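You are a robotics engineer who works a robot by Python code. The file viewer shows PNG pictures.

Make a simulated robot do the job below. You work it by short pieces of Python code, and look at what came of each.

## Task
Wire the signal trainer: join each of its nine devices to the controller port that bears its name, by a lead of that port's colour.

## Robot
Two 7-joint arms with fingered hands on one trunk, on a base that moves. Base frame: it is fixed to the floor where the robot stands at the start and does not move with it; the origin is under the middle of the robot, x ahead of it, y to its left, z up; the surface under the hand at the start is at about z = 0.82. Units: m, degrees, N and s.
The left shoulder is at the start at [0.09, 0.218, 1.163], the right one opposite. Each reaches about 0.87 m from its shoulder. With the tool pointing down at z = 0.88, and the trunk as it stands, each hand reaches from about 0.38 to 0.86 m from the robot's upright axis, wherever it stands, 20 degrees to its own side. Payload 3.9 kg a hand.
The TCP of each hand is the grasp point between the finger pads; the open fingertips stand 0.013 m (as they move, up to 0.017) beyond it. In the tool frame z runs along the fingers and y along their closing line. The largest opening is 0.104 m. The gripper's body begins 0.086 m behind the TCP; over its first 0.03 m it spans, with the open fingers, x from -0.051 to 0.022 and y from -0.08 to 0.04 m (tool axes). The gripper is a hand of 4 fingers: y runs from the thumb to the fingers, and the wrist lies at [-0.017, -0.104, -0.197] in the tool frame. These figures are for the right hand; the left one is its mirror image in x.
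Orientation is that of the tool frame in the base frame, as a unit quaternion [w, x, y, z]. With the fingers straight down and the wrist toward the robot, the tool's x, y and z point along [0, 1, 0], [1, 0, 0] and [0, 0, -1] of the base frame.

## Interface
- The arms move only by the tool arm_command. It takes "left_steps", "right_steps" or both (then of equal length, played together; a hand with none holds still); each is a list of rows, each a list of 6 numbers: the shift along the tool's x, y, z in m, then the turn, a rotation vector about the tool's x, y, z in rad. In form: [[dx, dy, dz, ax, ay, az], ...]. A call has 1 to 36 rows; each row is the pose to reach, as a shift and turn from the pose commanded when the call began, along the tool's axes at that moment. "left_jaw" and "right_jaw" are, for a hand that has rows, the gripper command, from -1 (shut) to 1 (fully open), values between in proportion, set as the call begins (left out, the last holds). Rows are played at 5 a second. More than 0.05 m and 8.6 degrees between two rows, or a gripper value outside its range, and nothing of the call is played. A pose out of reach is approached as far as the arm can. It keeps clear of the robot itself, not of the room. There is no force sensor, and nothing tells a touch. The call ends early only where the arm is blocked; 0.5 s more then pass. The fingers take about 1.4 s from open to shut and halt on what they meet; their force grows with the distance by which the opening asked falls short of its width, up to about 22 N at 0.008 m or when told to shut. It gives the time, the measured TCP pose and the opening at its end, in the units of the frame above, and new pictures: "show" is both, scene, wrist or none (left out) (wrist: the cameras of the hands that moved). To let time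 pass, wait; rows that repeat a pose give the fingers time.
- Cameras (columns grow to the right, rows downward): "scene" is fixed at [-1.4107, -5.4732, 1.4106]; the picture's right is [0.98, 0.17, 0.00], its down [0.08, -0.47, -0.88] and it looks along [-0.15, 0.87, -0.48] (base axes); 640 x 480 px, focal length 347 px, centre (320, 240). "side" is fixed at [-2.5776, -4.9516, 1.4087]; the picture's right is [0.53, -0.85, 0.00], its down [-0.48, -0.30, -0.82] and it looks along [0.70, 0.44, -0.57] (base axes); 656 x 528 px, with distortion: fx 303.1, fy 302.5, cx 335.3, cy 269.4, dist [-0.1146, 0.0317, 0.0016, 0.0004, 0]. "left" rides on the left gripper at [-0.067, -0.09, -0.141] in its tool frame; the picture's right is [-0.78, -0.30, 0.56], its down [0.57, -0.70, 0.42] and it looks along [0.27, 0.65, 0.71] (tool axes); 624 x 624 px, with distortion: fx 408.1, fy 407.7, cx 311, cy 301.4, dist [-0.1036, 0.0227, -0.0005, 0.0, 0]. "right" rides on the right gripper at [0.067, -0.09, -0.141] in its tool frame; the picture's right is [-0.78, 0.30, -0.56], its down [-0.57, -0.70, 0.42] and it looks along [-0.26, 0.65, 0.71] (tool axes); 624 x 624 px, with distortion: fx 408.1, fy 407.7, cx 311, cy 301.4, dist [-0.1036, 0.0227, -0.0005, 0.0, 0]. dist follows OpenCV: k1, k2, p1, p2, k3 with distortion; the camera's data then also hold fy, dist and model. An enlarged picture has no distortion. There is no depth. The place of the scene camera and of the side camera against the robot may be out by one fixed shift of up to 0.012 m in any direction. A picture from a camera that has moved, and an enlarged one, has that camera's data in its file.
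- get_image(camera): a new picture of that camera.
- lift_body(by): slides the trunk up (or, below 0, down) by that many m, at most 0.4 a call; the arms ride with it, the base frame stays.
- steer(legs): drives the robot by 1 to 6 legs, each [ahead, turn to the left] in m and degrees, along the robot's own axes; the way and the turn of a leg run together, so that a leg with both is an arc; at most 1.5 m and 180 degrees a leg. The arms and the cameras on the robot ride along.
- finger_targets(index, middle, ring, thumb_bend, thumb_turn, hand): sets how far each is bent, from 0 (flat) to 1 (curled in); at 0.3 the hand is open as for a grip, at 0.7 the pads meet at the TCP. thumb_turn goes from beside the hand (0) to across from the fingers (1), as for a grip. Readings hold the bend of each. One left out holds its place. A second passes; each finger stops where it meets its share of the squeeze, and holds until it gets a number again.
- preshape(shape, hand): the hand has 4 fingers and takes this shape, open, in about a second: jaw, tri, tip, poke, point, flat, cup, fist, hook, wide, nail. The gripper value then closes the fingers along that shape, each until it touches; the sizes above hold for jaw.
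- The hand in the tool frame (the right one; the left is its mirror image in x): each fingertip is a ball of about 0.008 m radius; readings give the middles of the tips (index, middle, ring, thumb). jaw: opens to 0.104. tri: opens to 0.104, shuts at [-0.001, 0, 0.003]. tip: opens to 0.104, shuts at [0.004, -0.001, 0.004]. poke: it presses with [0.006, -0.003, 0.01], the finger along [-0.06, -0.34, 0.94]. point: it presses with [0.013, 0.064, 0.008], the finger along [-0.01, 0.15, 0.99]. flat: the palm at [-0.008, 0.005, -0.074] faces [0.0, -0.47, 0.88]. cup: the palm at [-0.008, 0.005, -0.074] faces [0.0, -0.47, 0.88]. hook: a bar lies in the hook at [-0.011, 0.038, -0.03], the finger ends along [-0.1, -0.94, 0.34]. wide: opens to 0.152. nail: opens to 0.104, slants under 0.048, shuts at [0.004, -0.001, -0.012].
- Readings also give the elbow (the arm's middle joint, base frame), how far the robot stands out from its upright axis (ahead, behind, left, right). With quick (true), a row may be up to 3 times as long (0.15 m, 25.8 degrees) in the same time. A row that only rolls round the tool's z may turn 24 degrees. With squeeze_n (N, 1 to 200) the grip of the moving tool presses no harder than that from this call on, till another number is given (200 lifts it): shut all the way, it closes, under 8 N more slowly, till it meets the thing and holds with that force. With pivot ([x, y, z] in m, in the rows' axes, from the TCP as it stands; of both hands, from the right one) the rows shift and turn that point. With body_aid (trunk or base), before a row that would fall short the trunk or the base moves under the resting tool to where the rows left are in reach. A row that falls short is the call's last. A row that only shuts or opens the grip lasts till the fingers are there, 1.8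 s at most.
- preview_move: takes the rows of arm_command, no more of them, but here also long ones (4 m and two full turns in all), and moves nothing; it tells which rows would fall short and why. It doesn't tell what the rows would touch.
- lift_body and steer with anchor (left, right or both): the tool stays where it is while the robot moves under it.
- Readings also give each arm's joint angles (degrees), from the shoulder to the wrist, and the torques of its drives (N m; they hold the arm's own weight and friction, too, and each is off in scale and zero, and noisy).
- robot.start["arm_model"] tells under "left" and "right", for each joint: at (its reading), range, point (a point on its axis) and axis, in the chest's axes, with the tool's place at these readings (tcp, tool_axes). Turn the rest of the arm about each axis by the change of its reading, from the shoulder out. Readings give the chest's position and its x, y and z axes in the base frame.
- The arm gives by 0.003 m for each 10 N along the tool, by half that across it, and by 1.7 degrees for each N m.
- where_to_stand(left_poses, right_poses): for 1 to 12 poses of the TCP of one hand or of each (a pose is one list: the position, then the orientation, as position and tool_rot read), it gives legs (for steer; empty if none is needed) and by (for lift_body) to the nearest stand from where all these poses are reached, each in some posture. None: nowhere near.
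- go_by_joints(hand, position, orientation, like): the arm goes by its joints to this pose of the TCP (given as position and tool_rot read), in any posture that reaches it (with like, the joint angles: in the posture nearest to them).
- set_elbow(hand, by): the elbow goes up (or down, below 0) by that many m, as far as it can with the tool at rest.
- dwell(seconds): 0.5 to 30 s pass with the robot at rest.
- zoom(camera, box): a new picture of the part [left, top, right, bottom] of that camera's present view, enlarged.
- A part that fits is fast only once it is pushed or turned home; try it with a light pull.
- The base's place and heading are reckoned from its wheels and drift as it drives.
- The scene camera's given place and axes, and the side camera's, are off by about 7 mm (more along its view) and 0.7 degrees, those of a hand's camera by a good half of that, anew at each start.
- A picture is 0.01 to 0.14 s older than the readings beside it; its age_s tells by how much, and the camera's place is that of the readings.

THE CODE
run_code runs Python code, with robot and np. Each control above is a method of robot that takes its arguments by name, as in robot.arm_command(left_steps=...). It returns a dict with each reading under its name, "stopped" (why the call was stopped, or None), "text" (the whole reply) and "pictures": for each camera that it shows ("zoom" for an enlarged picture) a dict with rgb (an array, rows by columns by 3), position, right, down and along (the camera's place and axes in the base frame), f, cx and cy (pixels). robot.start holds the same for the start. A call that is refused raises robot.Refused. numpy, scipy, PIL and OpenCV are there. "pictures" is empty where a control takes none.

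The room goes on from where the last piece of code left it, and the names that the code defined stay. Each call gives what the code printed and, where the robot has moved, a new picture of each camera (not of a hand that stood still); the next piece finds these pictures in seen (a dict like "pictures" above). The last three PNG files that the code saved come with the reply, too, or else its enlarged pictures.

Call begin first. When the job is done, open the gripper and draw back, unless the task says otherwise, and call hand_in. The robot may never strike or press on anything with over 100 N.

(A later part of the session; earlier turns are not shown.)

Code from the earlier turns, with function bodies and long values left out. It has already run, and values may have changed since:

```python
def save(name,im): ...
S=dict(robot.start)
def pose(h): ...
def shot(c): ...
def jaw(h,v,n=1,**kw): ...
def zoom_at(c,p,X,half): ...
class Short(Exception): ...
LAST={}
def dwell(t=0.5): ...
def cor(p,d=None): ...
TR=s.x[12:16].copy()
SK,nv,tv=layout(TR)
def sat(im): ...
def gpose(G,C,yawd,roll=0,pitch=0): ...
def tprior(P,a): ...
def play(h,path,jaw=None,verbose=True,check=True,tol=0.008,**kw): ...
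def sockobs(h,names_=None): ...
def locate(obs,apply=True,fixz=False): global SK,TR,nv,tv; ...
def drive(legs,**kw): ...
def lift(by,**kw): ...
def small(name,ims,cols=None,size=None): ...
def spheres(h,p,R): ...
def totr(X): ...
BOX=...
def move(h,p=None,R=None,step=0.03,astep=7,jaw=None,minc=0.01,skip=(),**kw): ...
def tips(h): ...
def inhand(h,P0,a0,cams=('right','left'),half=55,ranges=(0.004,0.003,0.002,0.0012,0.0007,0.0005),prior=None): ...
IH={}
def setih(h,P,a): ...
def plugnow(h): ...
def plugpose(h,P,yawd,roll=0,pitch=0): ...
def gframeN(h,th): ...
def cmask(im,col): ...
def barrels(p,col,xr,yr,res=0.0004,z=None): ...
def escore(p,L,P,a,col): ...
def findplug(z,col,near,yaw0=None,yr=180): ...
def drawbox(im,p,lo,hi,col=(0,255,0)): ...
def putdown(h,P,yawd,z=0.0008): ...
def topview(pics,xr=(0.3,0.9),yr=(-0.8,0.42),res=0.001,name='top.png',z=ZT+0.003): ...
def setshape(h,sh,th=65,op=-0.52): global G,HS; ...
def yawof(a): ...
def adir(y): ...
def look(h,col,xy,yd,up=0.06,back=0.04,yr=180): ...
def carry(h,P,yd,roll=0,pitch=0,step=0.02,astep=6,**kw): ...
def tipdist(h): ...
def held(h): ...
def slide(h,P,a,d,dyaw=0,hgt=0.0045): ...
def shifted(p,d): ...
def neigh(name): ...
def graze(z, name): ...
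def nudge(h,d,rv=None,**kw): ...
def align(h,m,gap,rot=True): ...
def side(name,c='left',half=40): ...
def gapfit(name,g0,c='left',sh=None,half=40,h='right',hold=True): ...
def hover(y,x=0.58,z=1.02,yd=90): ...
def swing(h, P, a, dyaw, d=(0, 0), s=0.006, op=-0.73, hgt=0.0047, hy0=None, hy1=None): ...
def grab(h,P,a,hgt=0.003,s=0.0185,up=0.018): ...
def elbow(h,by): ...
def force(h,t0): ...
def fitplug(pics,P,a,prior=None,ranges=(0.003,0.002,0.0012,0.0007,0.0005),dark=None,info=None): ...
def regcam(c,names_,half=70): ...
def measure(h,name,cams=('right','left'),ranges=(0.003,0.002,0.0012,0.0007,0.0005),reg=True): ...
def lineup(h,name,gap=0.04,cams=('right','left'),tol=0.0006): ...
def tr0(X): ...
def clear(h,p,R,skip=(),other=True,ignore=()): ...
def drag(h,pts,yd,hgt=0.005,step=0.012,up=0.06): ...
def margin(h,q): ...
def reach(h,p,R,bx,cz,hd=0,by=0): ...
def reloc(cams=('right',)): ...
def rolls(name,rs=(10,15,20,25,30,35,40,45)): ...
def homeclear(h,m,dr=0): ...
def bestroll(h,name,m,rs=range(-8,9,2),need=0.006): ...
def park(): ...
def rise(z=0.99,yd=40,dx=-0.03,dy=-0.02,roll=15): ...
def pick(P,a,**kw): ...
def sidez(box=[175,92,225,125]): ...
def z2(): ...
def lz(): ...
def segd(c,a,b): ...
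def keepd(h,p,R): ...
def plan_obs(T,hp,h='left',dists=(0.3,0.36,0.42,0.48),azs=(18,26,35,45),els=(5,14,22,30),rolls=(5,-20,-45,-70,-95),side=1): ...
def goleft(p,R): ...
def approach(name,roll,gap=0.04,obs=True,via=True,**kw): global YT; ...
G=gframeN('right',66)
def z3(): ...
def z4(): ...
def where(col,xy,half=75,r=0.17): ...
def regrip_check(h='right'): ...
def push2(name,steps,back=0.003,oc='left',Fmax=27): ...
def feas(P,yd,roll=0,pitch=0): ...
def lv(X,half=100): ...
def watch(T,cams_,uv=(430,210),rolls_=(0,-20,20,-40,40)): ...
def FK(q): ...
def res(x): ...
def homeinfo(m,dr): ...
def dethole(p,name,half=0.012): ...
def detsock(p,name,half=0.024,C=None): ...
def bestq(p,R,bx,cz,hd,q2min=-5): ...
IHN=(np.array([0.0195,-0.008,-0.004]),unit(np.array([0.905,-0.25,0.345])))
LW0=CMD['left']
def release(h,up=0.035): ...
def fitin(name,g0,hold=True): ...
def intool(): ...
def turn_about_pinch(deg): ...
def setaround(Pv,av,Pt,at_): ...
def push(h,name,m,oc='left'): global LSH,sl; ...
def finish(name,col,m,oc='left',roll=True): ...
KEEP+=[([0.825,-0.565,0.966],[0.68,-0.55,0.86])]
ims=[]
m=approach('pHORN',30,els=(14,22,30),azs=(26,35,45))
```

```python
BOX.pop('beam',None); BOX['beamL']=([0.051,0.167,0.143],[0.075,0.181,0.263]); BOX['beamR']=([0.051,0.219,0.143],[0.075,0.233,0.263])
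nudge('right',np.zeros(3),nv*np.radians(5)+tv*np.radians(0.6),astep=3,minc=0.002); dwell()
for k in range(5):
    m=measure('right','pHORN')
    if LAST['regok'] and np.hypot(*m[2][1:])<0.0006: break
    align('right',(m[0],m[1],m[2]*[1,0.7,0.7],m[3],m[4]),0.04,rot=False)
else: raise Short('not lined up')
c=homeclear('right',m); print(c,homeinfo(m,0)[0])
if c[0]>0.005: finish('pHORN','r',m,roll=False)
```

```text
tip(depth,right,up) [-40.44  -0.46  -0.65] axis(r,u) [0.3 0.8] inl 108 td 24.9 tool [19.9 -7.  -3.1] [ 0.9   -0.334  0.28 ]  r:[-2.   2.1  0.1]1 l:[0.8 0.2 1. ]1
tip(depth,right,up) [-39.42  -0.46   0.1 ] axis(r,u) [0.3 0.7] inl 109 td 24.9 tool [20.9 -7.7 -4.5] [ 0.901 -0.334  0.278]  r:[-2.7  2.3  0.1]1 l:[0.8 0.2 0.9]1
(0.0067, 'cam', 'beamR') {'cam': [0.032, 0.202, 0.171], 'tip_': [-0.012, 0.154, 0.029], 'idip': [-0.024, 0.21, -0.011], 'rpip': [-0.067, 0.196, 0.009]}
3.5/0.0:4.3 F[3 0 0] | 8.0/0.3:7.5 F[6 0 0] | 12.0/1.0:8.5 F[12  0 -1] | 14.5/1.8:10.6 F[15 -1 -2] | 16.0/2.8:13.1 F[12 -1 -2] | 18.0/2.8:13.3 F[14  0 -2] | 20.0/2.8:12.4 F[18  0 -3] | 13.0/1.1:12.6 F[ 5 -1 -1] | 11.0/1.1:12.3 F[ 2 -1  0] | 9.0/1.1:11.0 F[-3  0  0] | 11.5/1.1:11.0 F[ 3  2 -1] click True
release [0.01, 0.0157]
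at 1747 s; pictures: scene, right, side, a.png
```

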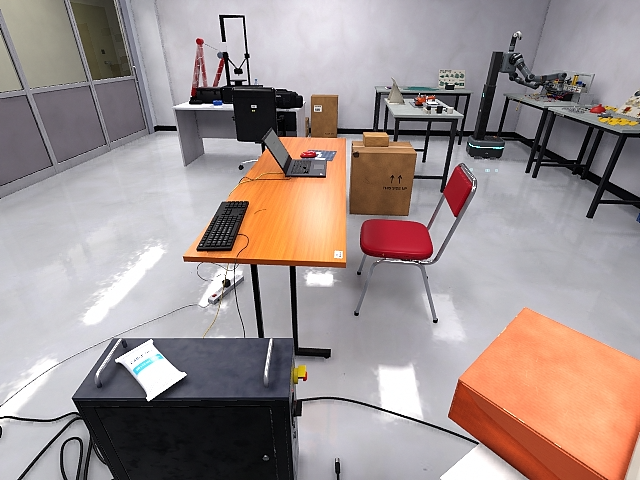

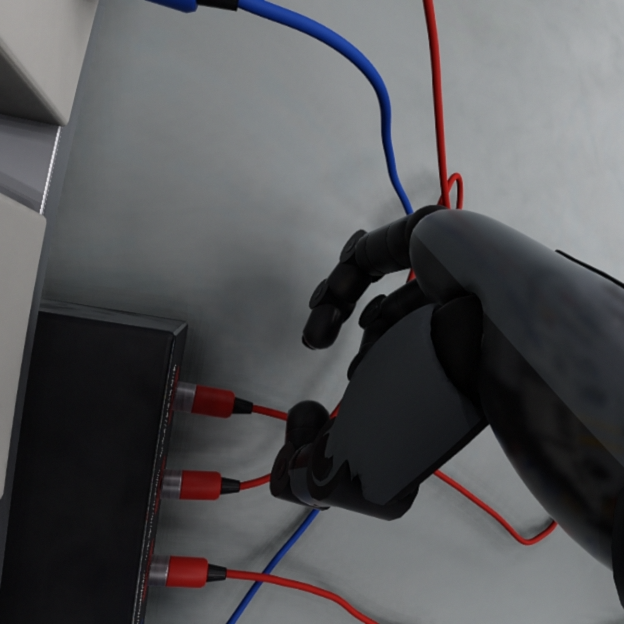

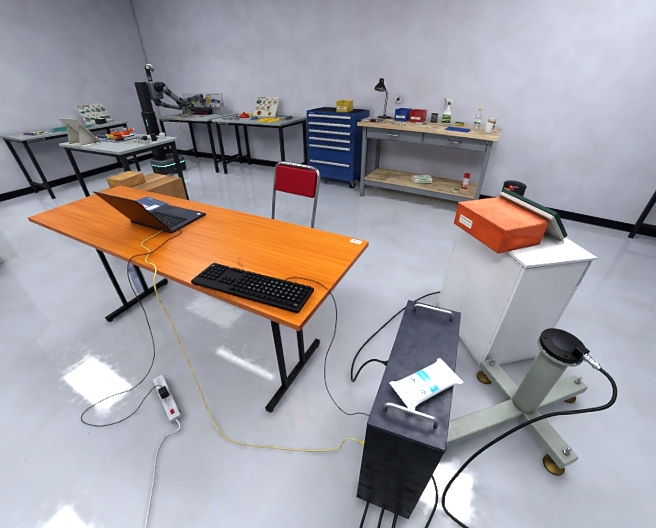

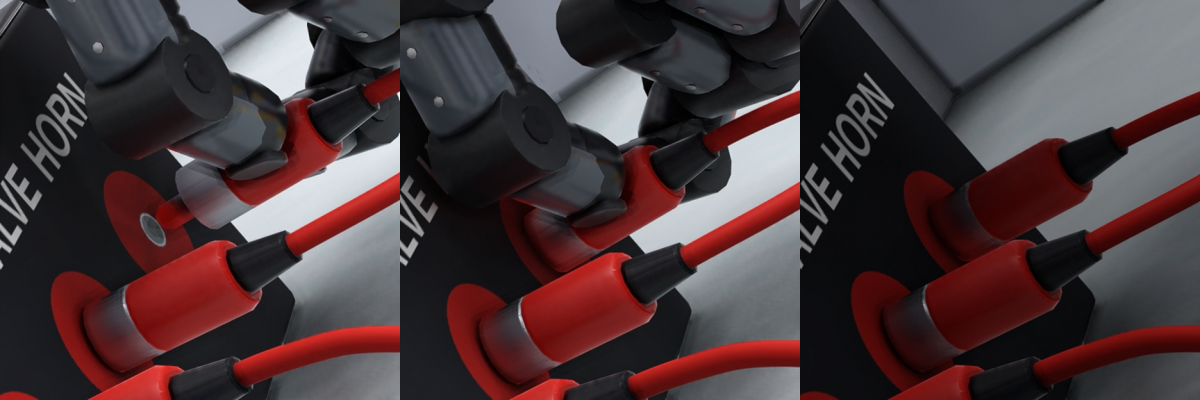

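```python
rise(0.99,yd=60)
goleft(*LW0); dwell()
shots=[hover(-0.42,x=0.58,z=1.02,yd=70), hover(-0.25,x=0.56,z=1.02,yd=80)]
topview(shots,xr=(0.35,0.9),yr=(-0.65,0.0),res=0.0007)
small('a.png',[shots[0]['rgb'],shots[1]['rgb']],size=600)
```

```text
at 1758 s; pictures: scene, right, left, side, top.png, a.png
```

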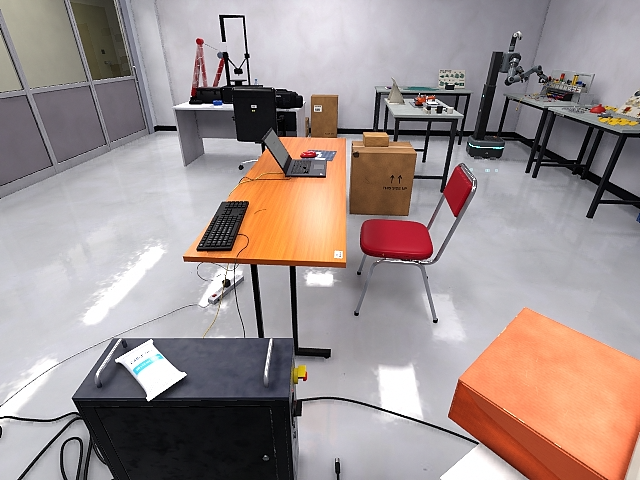

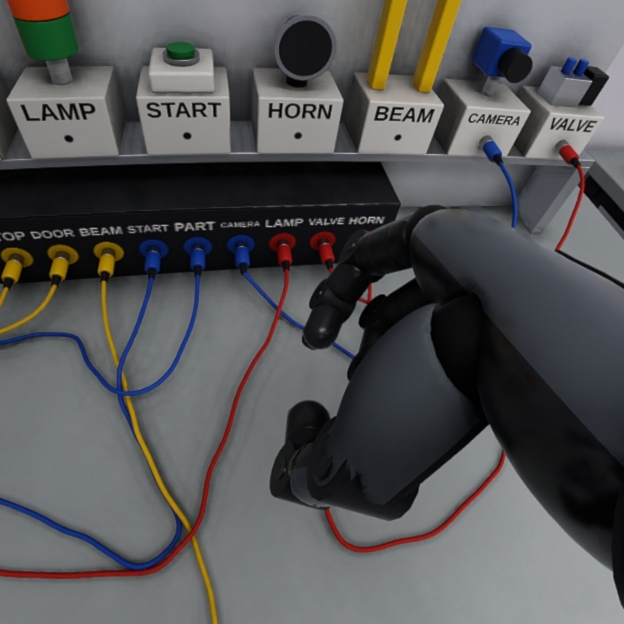

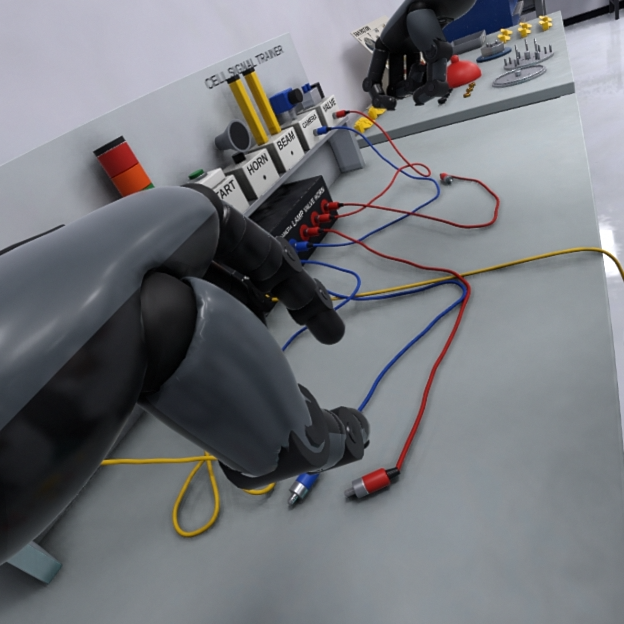

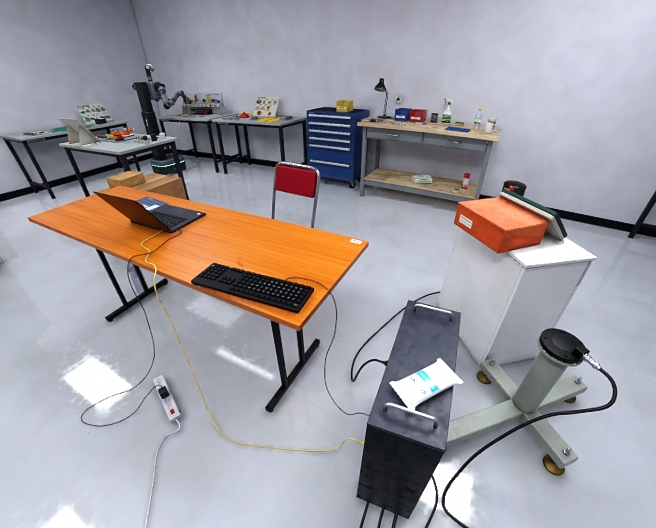

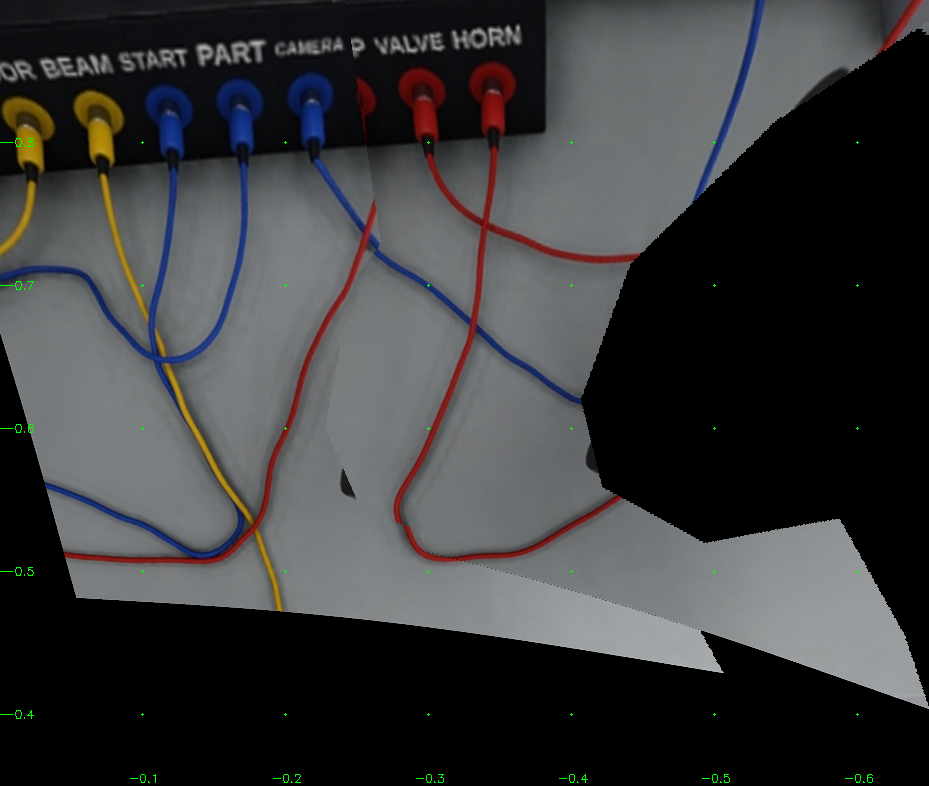

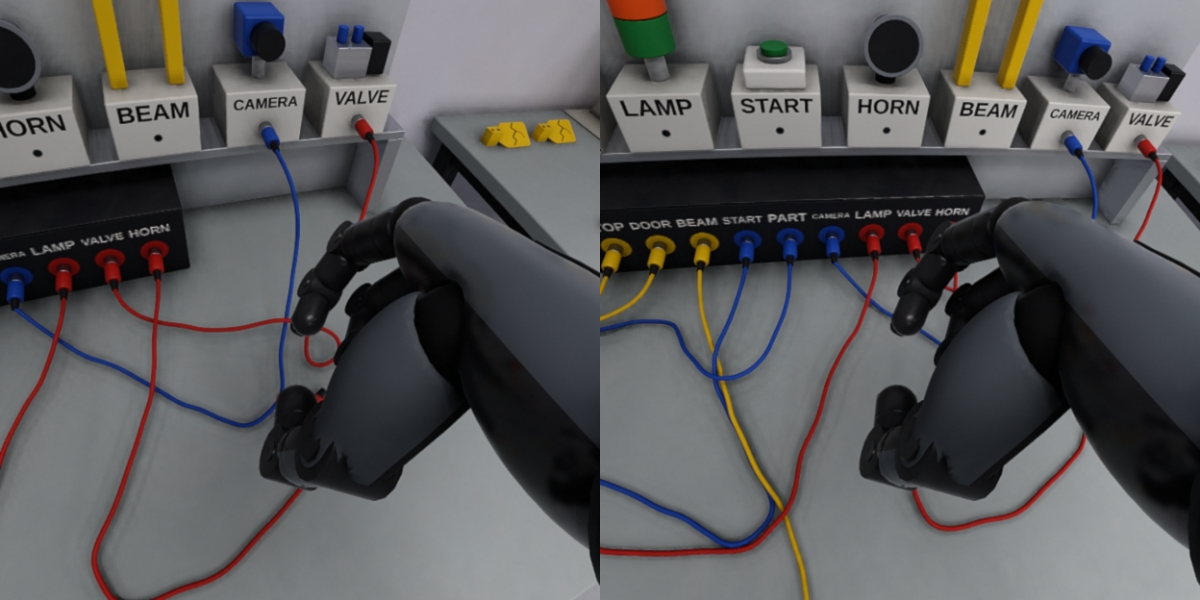

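```python
shots=[hover(-0.56,x=0.56,z=0.99,yd=70)]
topview(shots,xr=(0.42,0.78),yr=(-0.66,-0.3),res=0.0005)
```

```text
at 1761 s; pictures: scene, right, side, top.png
```

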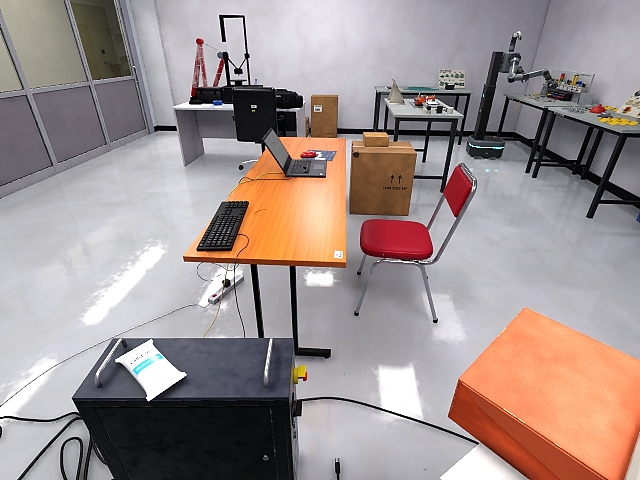

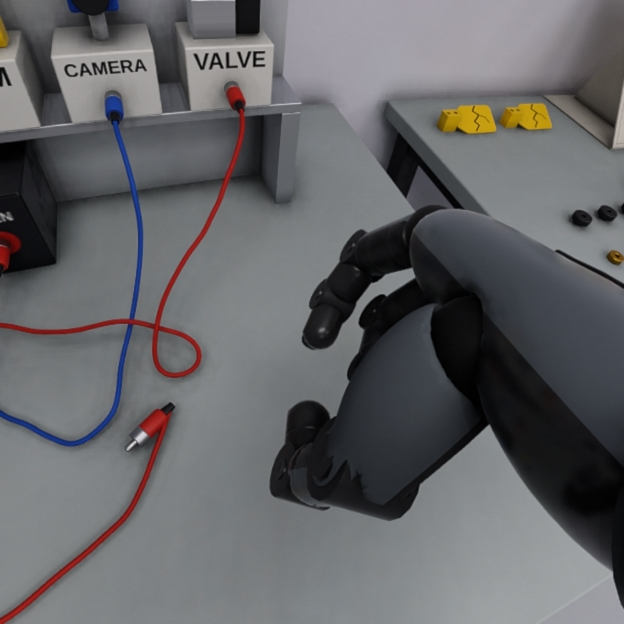

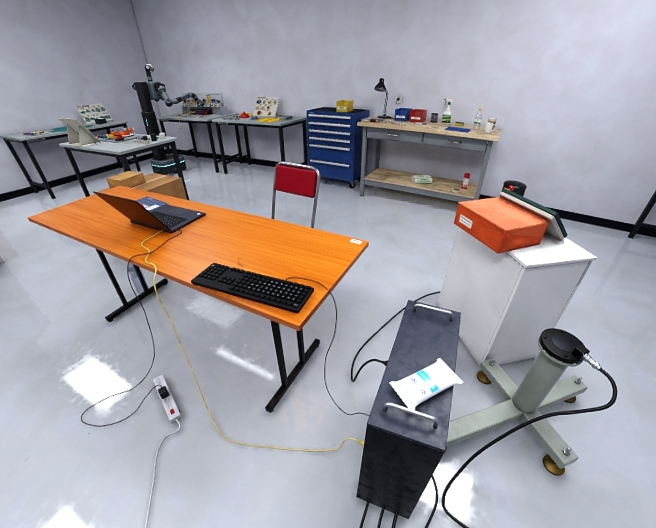

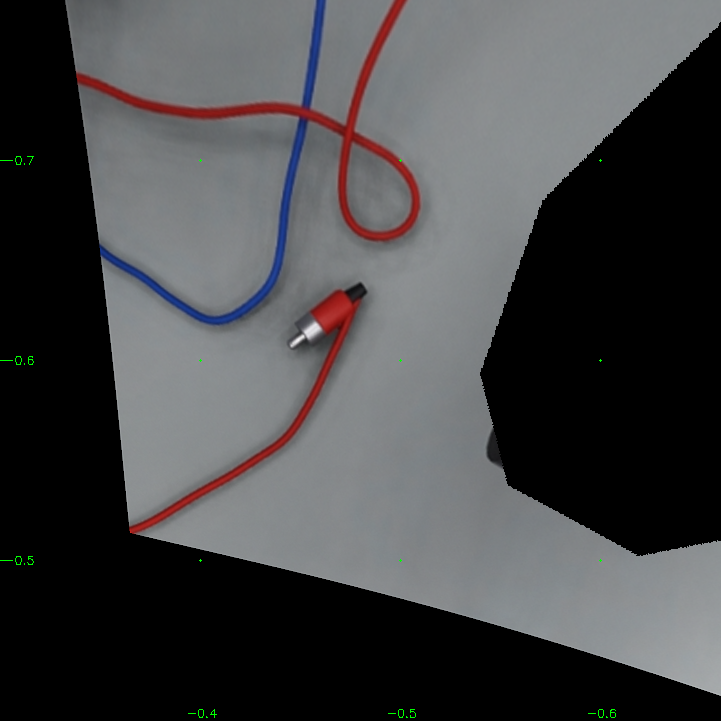

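```python
setshape('right','tip',65,op=-0.93)
move('right',*gpose(G,[0.575,-0.415,0.90],55),verbose=False)
drag('right',[(0.578,-0.412),(0.53,-0.48),(0.485,-0.52)],55,step=0.008)
shots=[hover(-0.57,x=0.52,z=0.98,yd=70)]
topview(shots,xr=(0.42,0.78),yr=(-0.66,-0.3),res=0.0005)
```

```text
at 1779 s; pictures: scene, right, side, top.png
```

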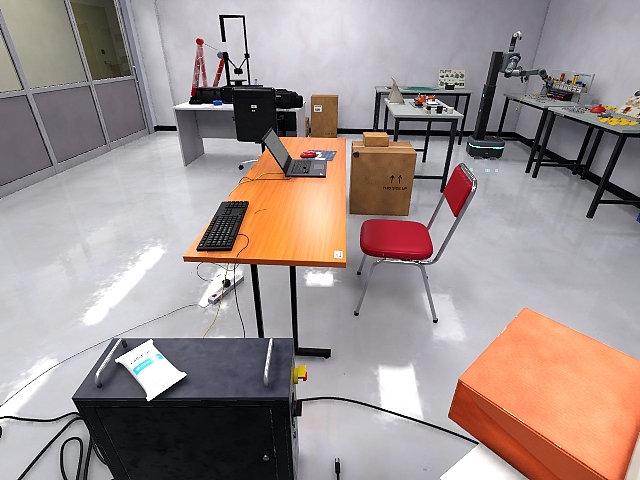

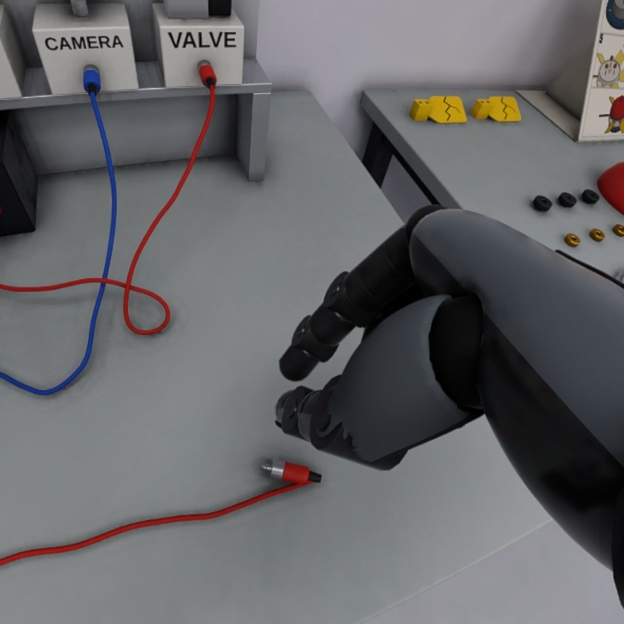

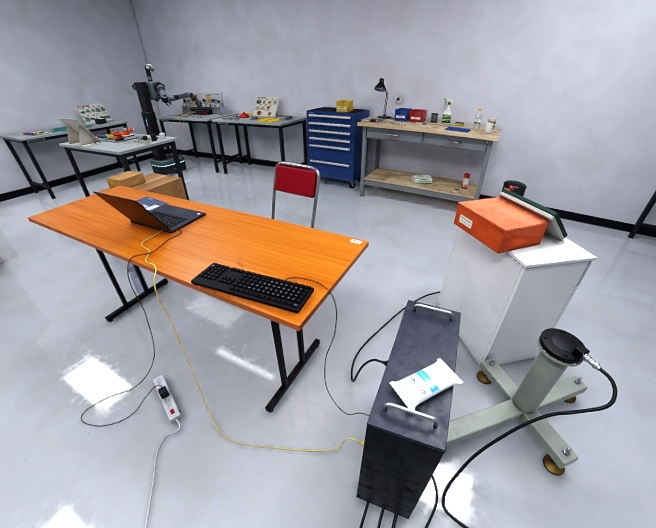

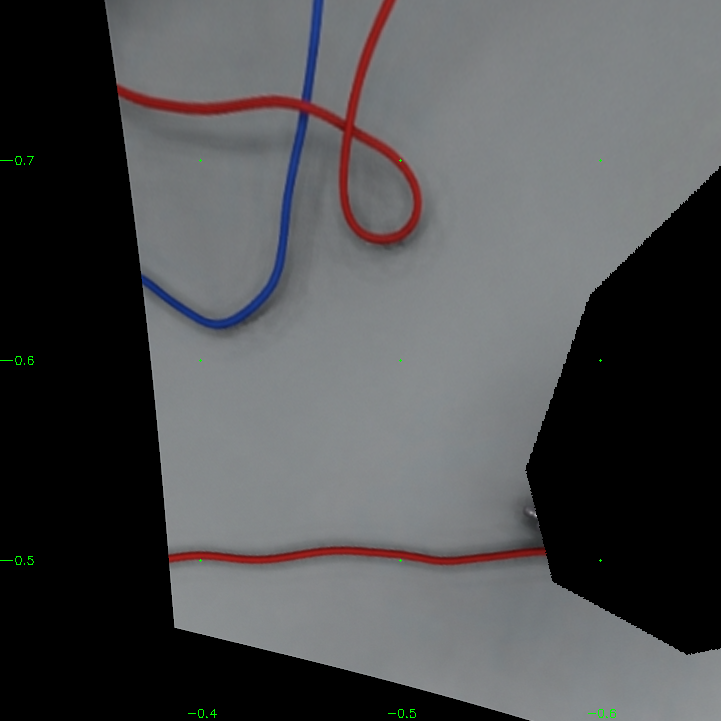

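```python
setshape('right','tip',65,op=-0.6)
P,a=look('right','r',[0.515,-0.585],60)
save('a.png',LAST['look'])
```

```text
found [ 0.5227 -0.5707  0.8276] yaw 64.7 pitch -0.4 inl 71 76
at 1782 s; pictures: scene, right, side, a.png
```

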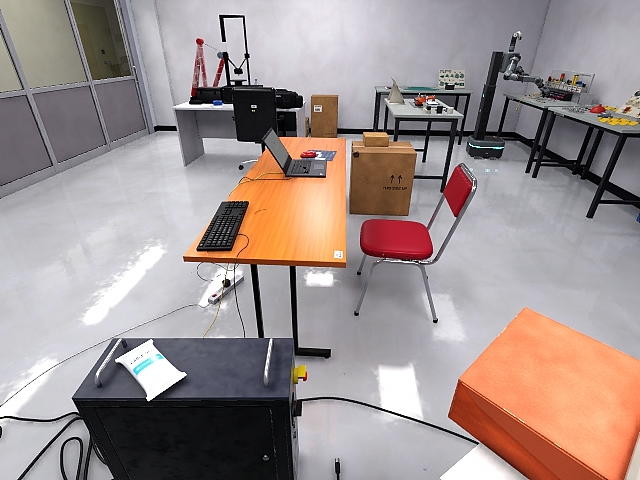

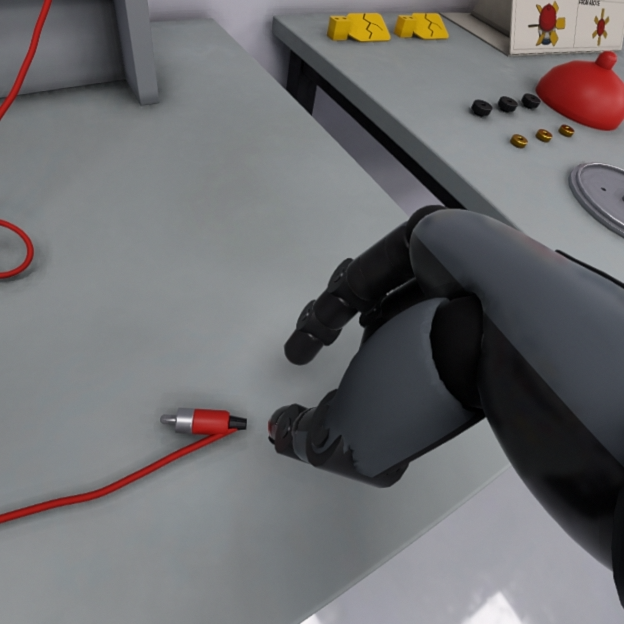

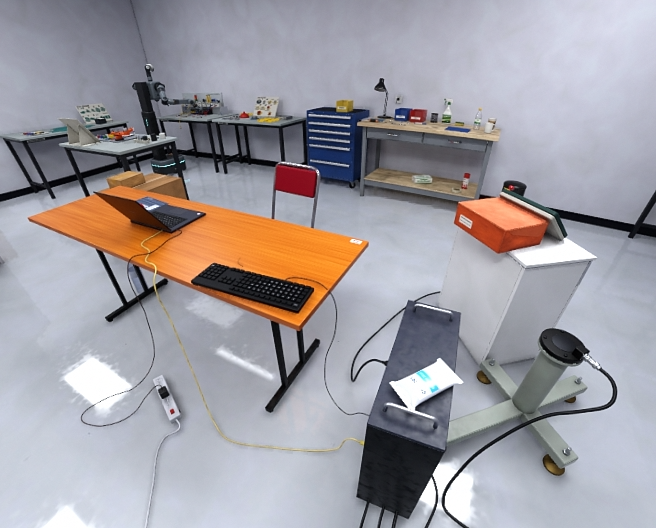

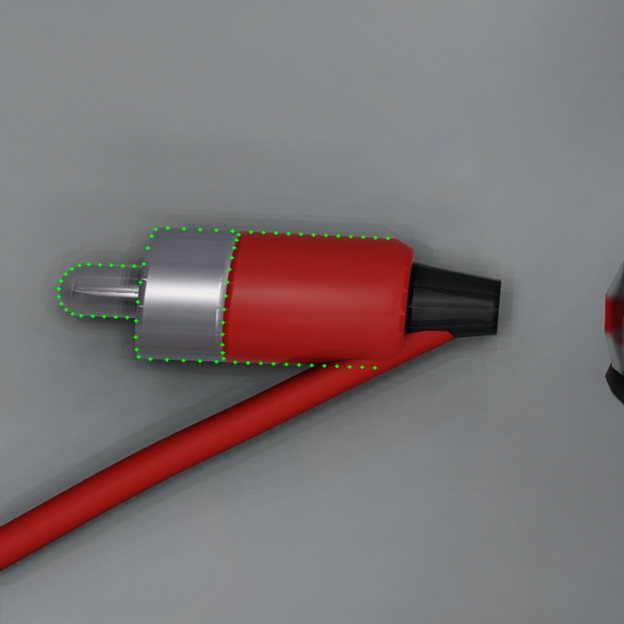

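```python
swing('right',P,a,-70,d=(0.012,0),s=0.006,op=-0.8,hy0=60,hy1=5)
jaw('right',-0.6,squeeze_n=5)
B=P-a*0.036
P,a=look('right','r',B[:2]+[0.03,0],15)
save('a.png',LAST['look'])
```

```text
found [ 0.5544 -0.6032  0.8278] yaw 8.2 pitch -0.0 inl 75 76
at 1793 s; pictures: scene, right, side, a.png
```

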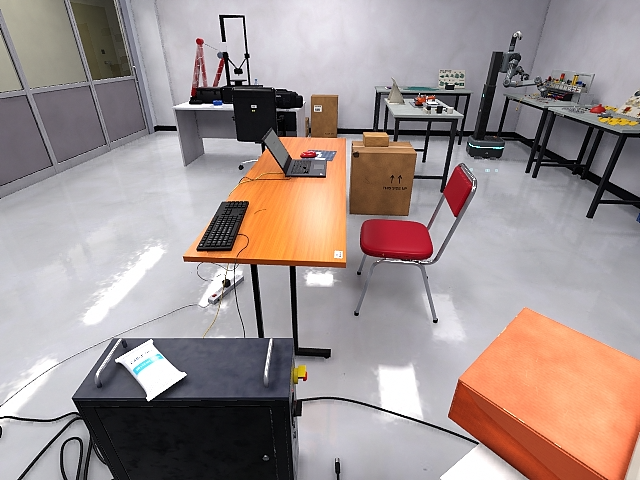

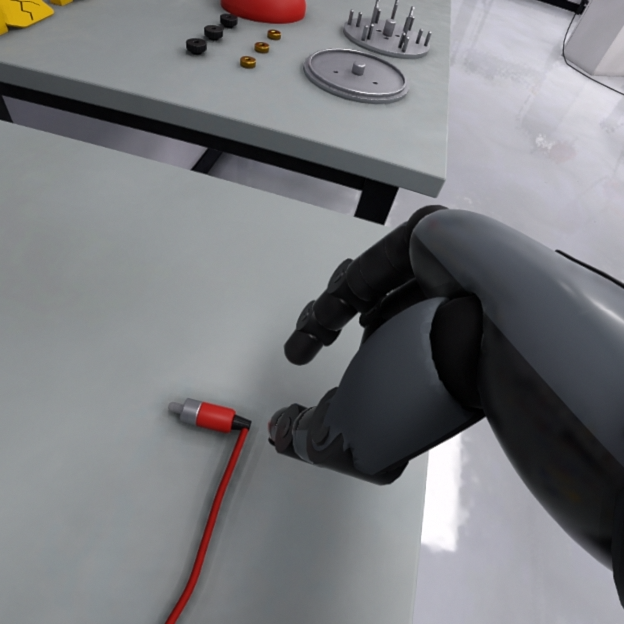

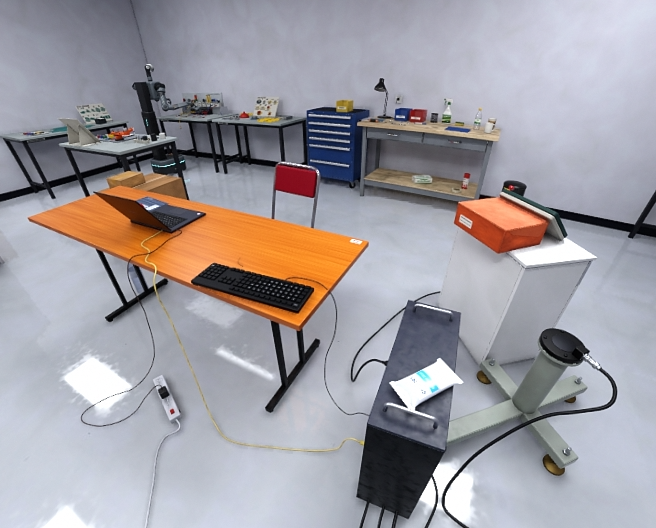

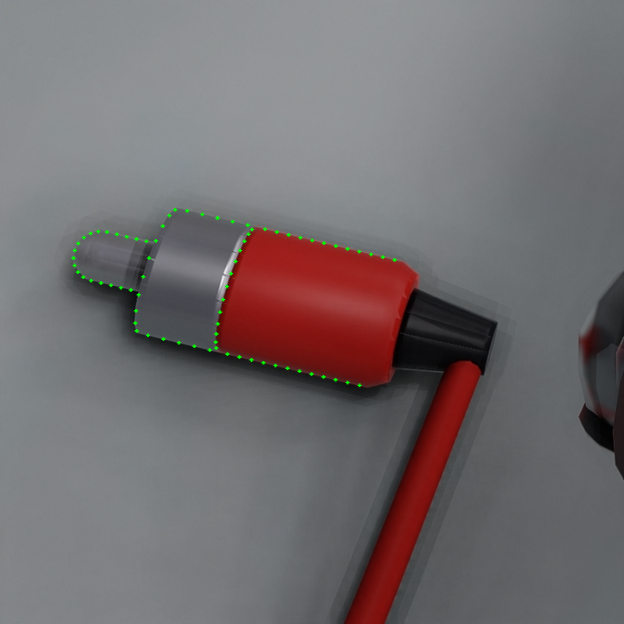

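```python
setshape('right','nail',63)
P,a=look('right','r',(P-a*0.018)[:2],8)
pick(P,a); IH['right']=IHN
dwell(); b=cor(shot('right')); z=zoom_at('right',b,pose('right')[0]+pose('right')[1]@G[0],90); small('a.png',[z['rgb']],size=500)
rolls('dHORN')
```

```text
found [ 0.5554 -0.6047  0.8278] yaw 8.4 pitch 0.2 inl 73 76
grab err [0.2 1.6 0.1] w 0.0078 0.0072 tipdist 25.5
10 (0.0105, 'tmcp', 'dev'); 15 (0.012, 'tmcp', 'dev'); 20 (0.0136, 'tmcp', 'dev'); 25 (0.0149, 'tmcp', 'horn'); 30 (0.0149, 'tmcp', 'horn'); 35 (0.0117, 'ipip', 'shelf'); 40 (0.0088, 'ipip', 'shelf'); 45 (0.0002, 'cam', 'beamL');
at 1804 s; pictures: scene, right, side, a.png
```

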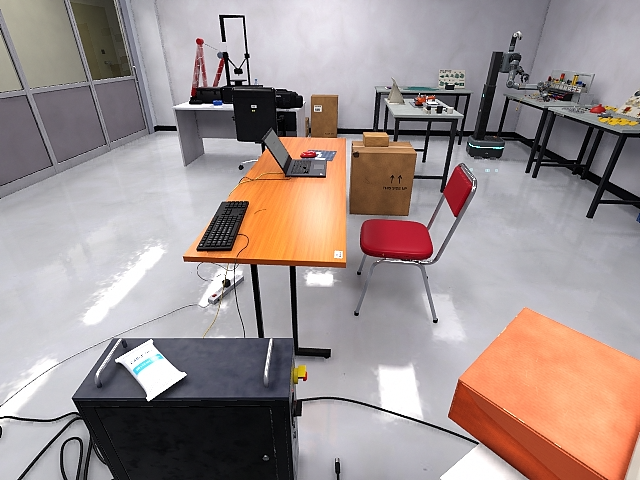

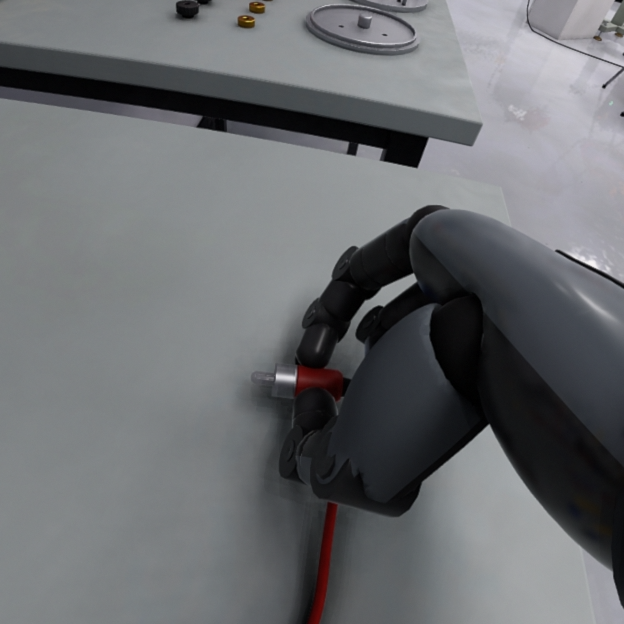

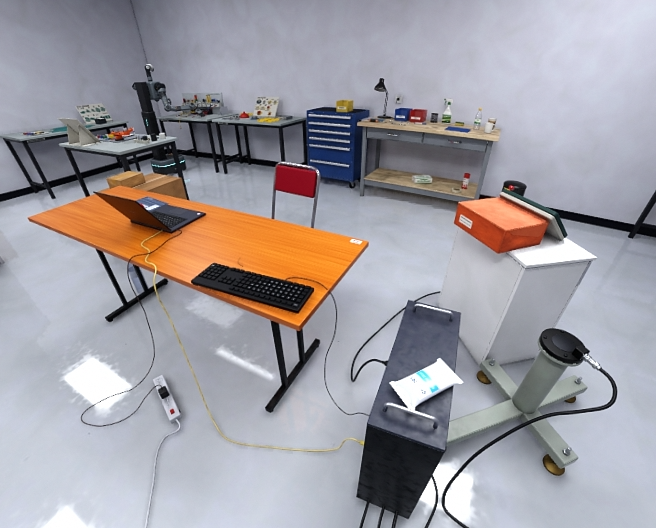

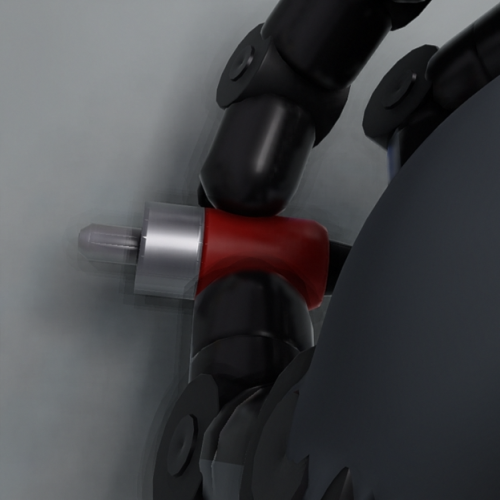

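```python
carry('right',[0.57,-0.57,0.93],8,verbose=False); held('right')
carry('right',[0.63,-0.42,1.0],8,roll=15,verbose=False); held('right')
m=approach('dHORN',25,gap=0.045)
print(m[2]*1000,m[3]); print(homeclear('right',m))
```

```text
right at [ 0.7601 -0.2714  0.957 ] err mm [1.1 2.2 1.7] deg [ 0.2 -0.1 -0. ] w 0.0052 q [31.8, 11.7, -7.0, 82.9, 1.8, -105.9, 118.2] elbow z 1.0572
obs [ 1.52  0.36 35.    5.    5.  ] [ 0.7589 -0.0835  0.9904] [ 23.  16. -35.  74. -45.  17.  65.]
tip(depth,right,up) [-47.97  -3.43  -1.87] axis(r,u) [-1.  -3.8] inl 98 td 24.3 tool [18.8 -7.6 -2.6] [ 0.882 -0.234  0.41 ]  r:[-1.8  1.8 -1.1]2 l:[1.  0.2 0.6]2
tip(depth,right,up) [-44.54  -0.56  -0.65] axis(r,u) [0.2 0. ] inl 87 td 24.3 tool [18.6 -5.5 -2.6] [ 0.885 -0.228  0.406]  r:[-1.5  3.5 -0.8]2 l:[1.  0.2 0.7]2
tip(depth,right,up) [-45.12  -0.46   0.52] axis(r,u) [0.1 0.1] inl 90 td 24.3 tool [17.9 -7.1 -1.6] [ 0.883 -0.23   0.408]  r:[-1.2  1.7  0. ]2 l:[1.  0.2 0.8]2
tip(depth,right,up) [-44.89   0.64  -0.17] axis(r,u) [0.2 0.1] inl 91 td 24.3 tool [18.2 -7.2 -1.4] [ 0.885 -0.229  0.406]  r:[-1.8  1.9 -0.5]2 l:[1.  0.1 0.7]2
tip(depth,right,up) [-44.91   0.58  -0.19] axis(r,u) [0.2 0. ] inl 91 td 24.3 tool [18.1 -7.2 -1.5] [ 0.885 -0.229  0.406]  r:[-1.7  1.9 -0.5]2 l:[1.  0.2 0.7]2
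tip(depth,right,up) [-44.91   0.58  -0.2 ] axis(r,u) [0.2 0. ] inl 91 td 24.3 tool [18.  -7.2 -1.4] [ 0.885 -0.229  0.406]  r:[-1.7  1.9 -0.5]2 l:[0.9 0.1 0.7]2
tip(depth,right,up) [-44.78  -0.25  -0.46] axis(r,u) [0.2 0. ] inl 93 td 24.3 tool [20.3 -7.9 -0.9] [ 0.885 -0.229  0.406]  r:[-2.5  1.7 -0.7]2 l:[1.  0.1 0.7]2
[-44.7792  -0.2462  -0.4648] [0.2062 0.0399]
(0.0158, 'ipip', 'dev')
at 1820 s; pictures: scene, right, left, side, a.png
```

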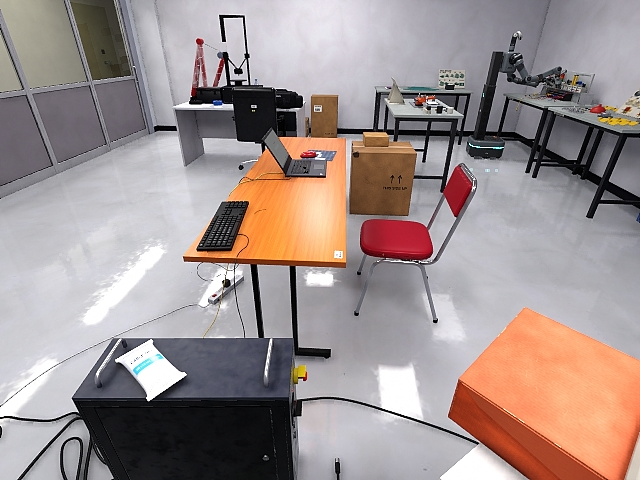

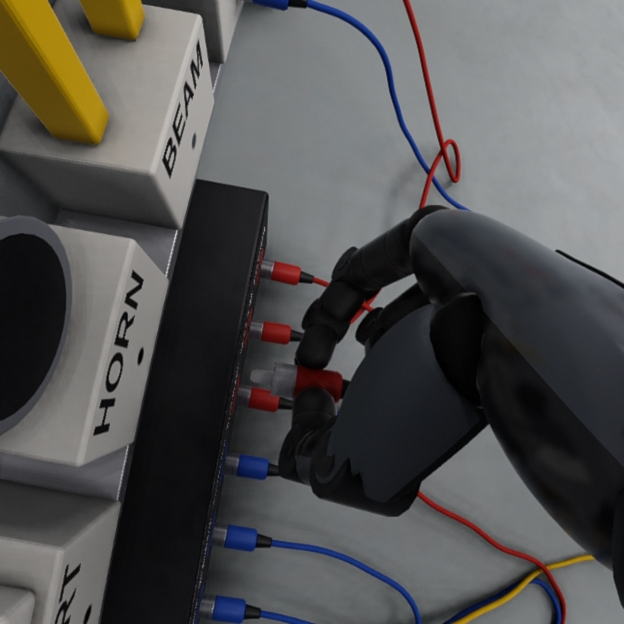

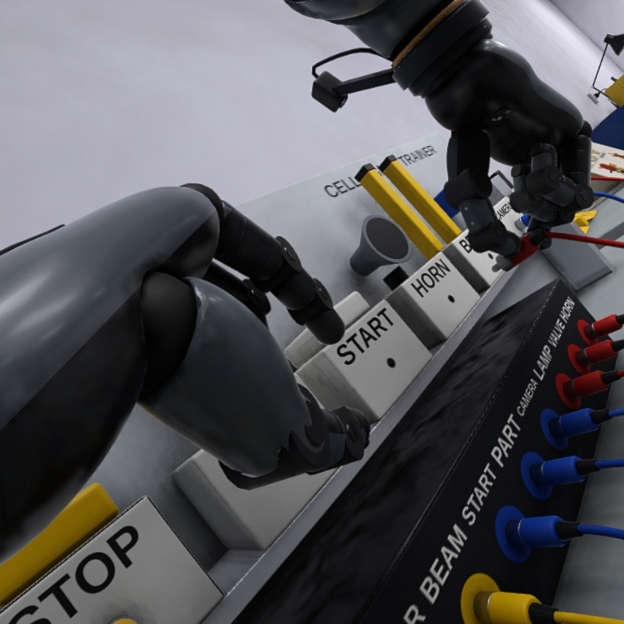

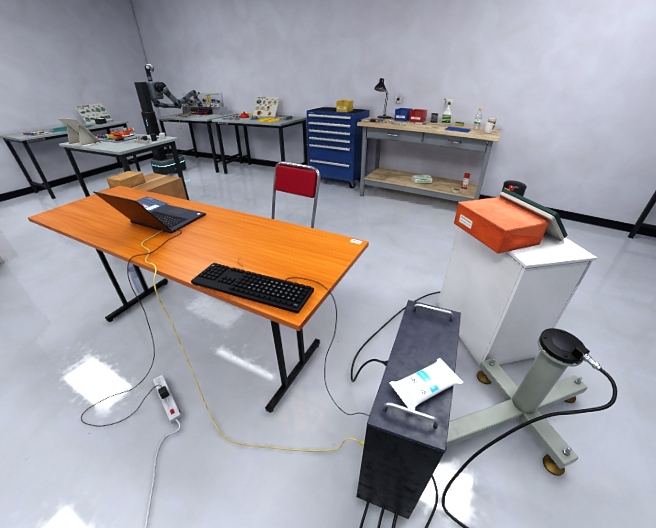

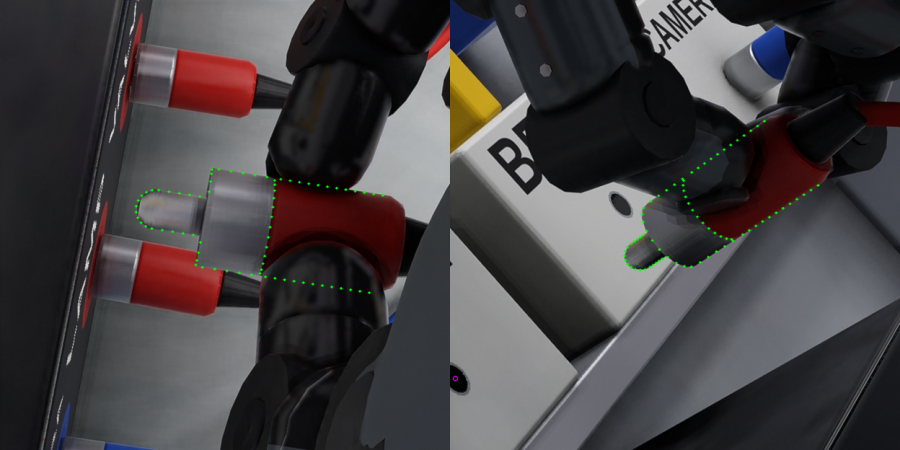

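```python
finish('dHORN','r',m,roll=False)
```

```text
3.5/0.0:1.8 F[2 0 1] | 8.0/0.3:5.4 F[6 0 1] | 12.0/1.0:8.5 F[10 -1  0] | 14.5/1.8:9.6 F[11 -2  0] | 16.0/2.8:11.7 F[12 -3  1] | 17.5/4.0:11.5 F[14 -3  1] | 18.5/5.5:11.5 F[17 -4  1] | 11.5/1.6:11.6 F[ 2 -1  1] | 9.5/1.6:10.6 F[-2  0  0] | 7.5/1.6:9.3 F[-6 -2  2] | 10.0/1.6:9.3 F[-3  0  1] click False
release [0.0227, 0.0284]
at 1841 s; pictures: scene, right, side, a.png
```

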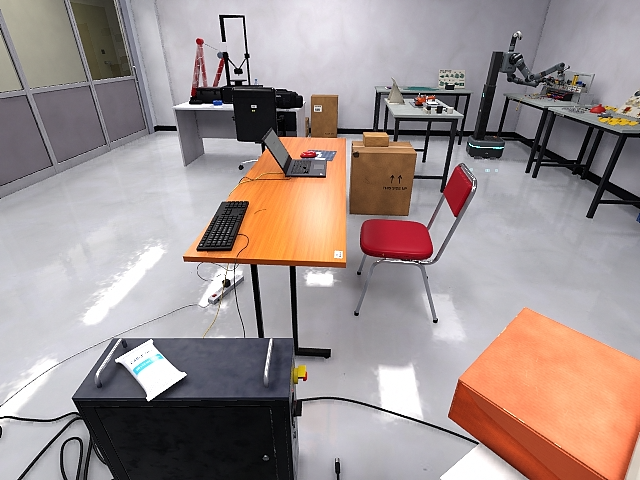

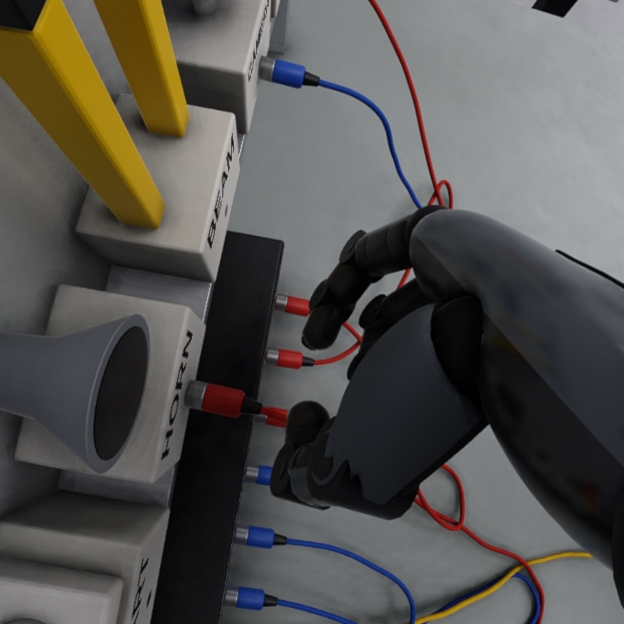

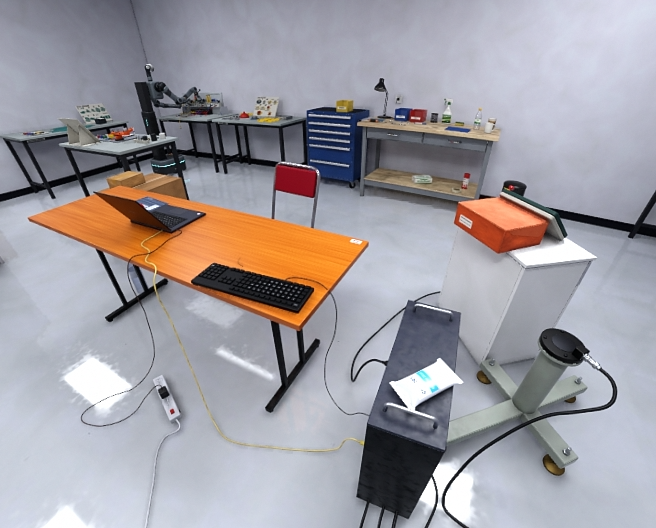

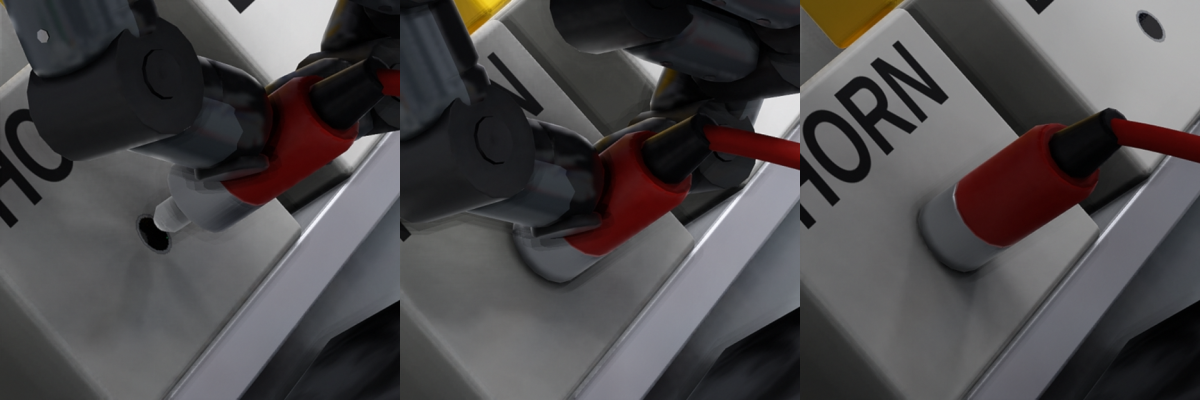

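```python
gapfit('dHORN',0.0,hold=False); g1=LAST['gap']
KEEP+= [([0.795,-0.267,0.966],[0.70,-0.27,0.90]),([0.70,-0.27,0.90],[0.62,-0.28,0.83])]
rise(1.04,yd=40,dx=-0.06,dy=0.0)
goleft(*LW0); dwell()
b=shot('left'); 
shots=[hover(-0.25,x=0.52,z=1.04,yd=80),b]
topview(shots,xr=(0.3,0.9),yr=(-0.5,0.3),res=0.0008)
small('a.png',[g1],size=400)
```

```text
gap -2.86 mm axis(r,u) [0.8 4.6] inl 33
Traceback (most recent call last):
  File "code201", line 6, in <module>
    shots=[hover(-0.25,x=0.52,z=1.04,yd=80),b]
           ~~~~~^^^^^^^^^^^^^^^^^^^^^^^^^^^
  File "code42", line 4, in hover
    p,R=gpose(G,[x,y,z],yd); move('right',p,R,verbose=False); dwell(); return shot('right')
                             ~~~~^^^^^^^^^^^^^^^^^^^^^^^^^^^
  File "code18", line 30, in move
    return play(h,path,jaw=jaw,**kw)
  File "code16", line 12, in play
    if not t.startswith('every row is in reach'): raise Short('preview: '+t)
                                                  ^^^^^^^^^^^^^^^^^^^^^^^^^^
Short: preview: right hand would fall short: row 7 (row 7: joint 4 at its end (1 is at the shoulder); short by 0.03 m and 6.0 degrees; another posture of the arm reaches the last pose; with body_aid the robot looks for a place from which the rows are in reach)
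right fingertips at the last pose, as now bent (base frame): [[0.54, -0.254, 1.041], [0.506, -0.275, 1.064], [0.495, -0.293, 1.062], [0.5, -0.245, 1.041]]
at 1846 s; pictures: scene, right, left, side, 4234_zoom.png
```

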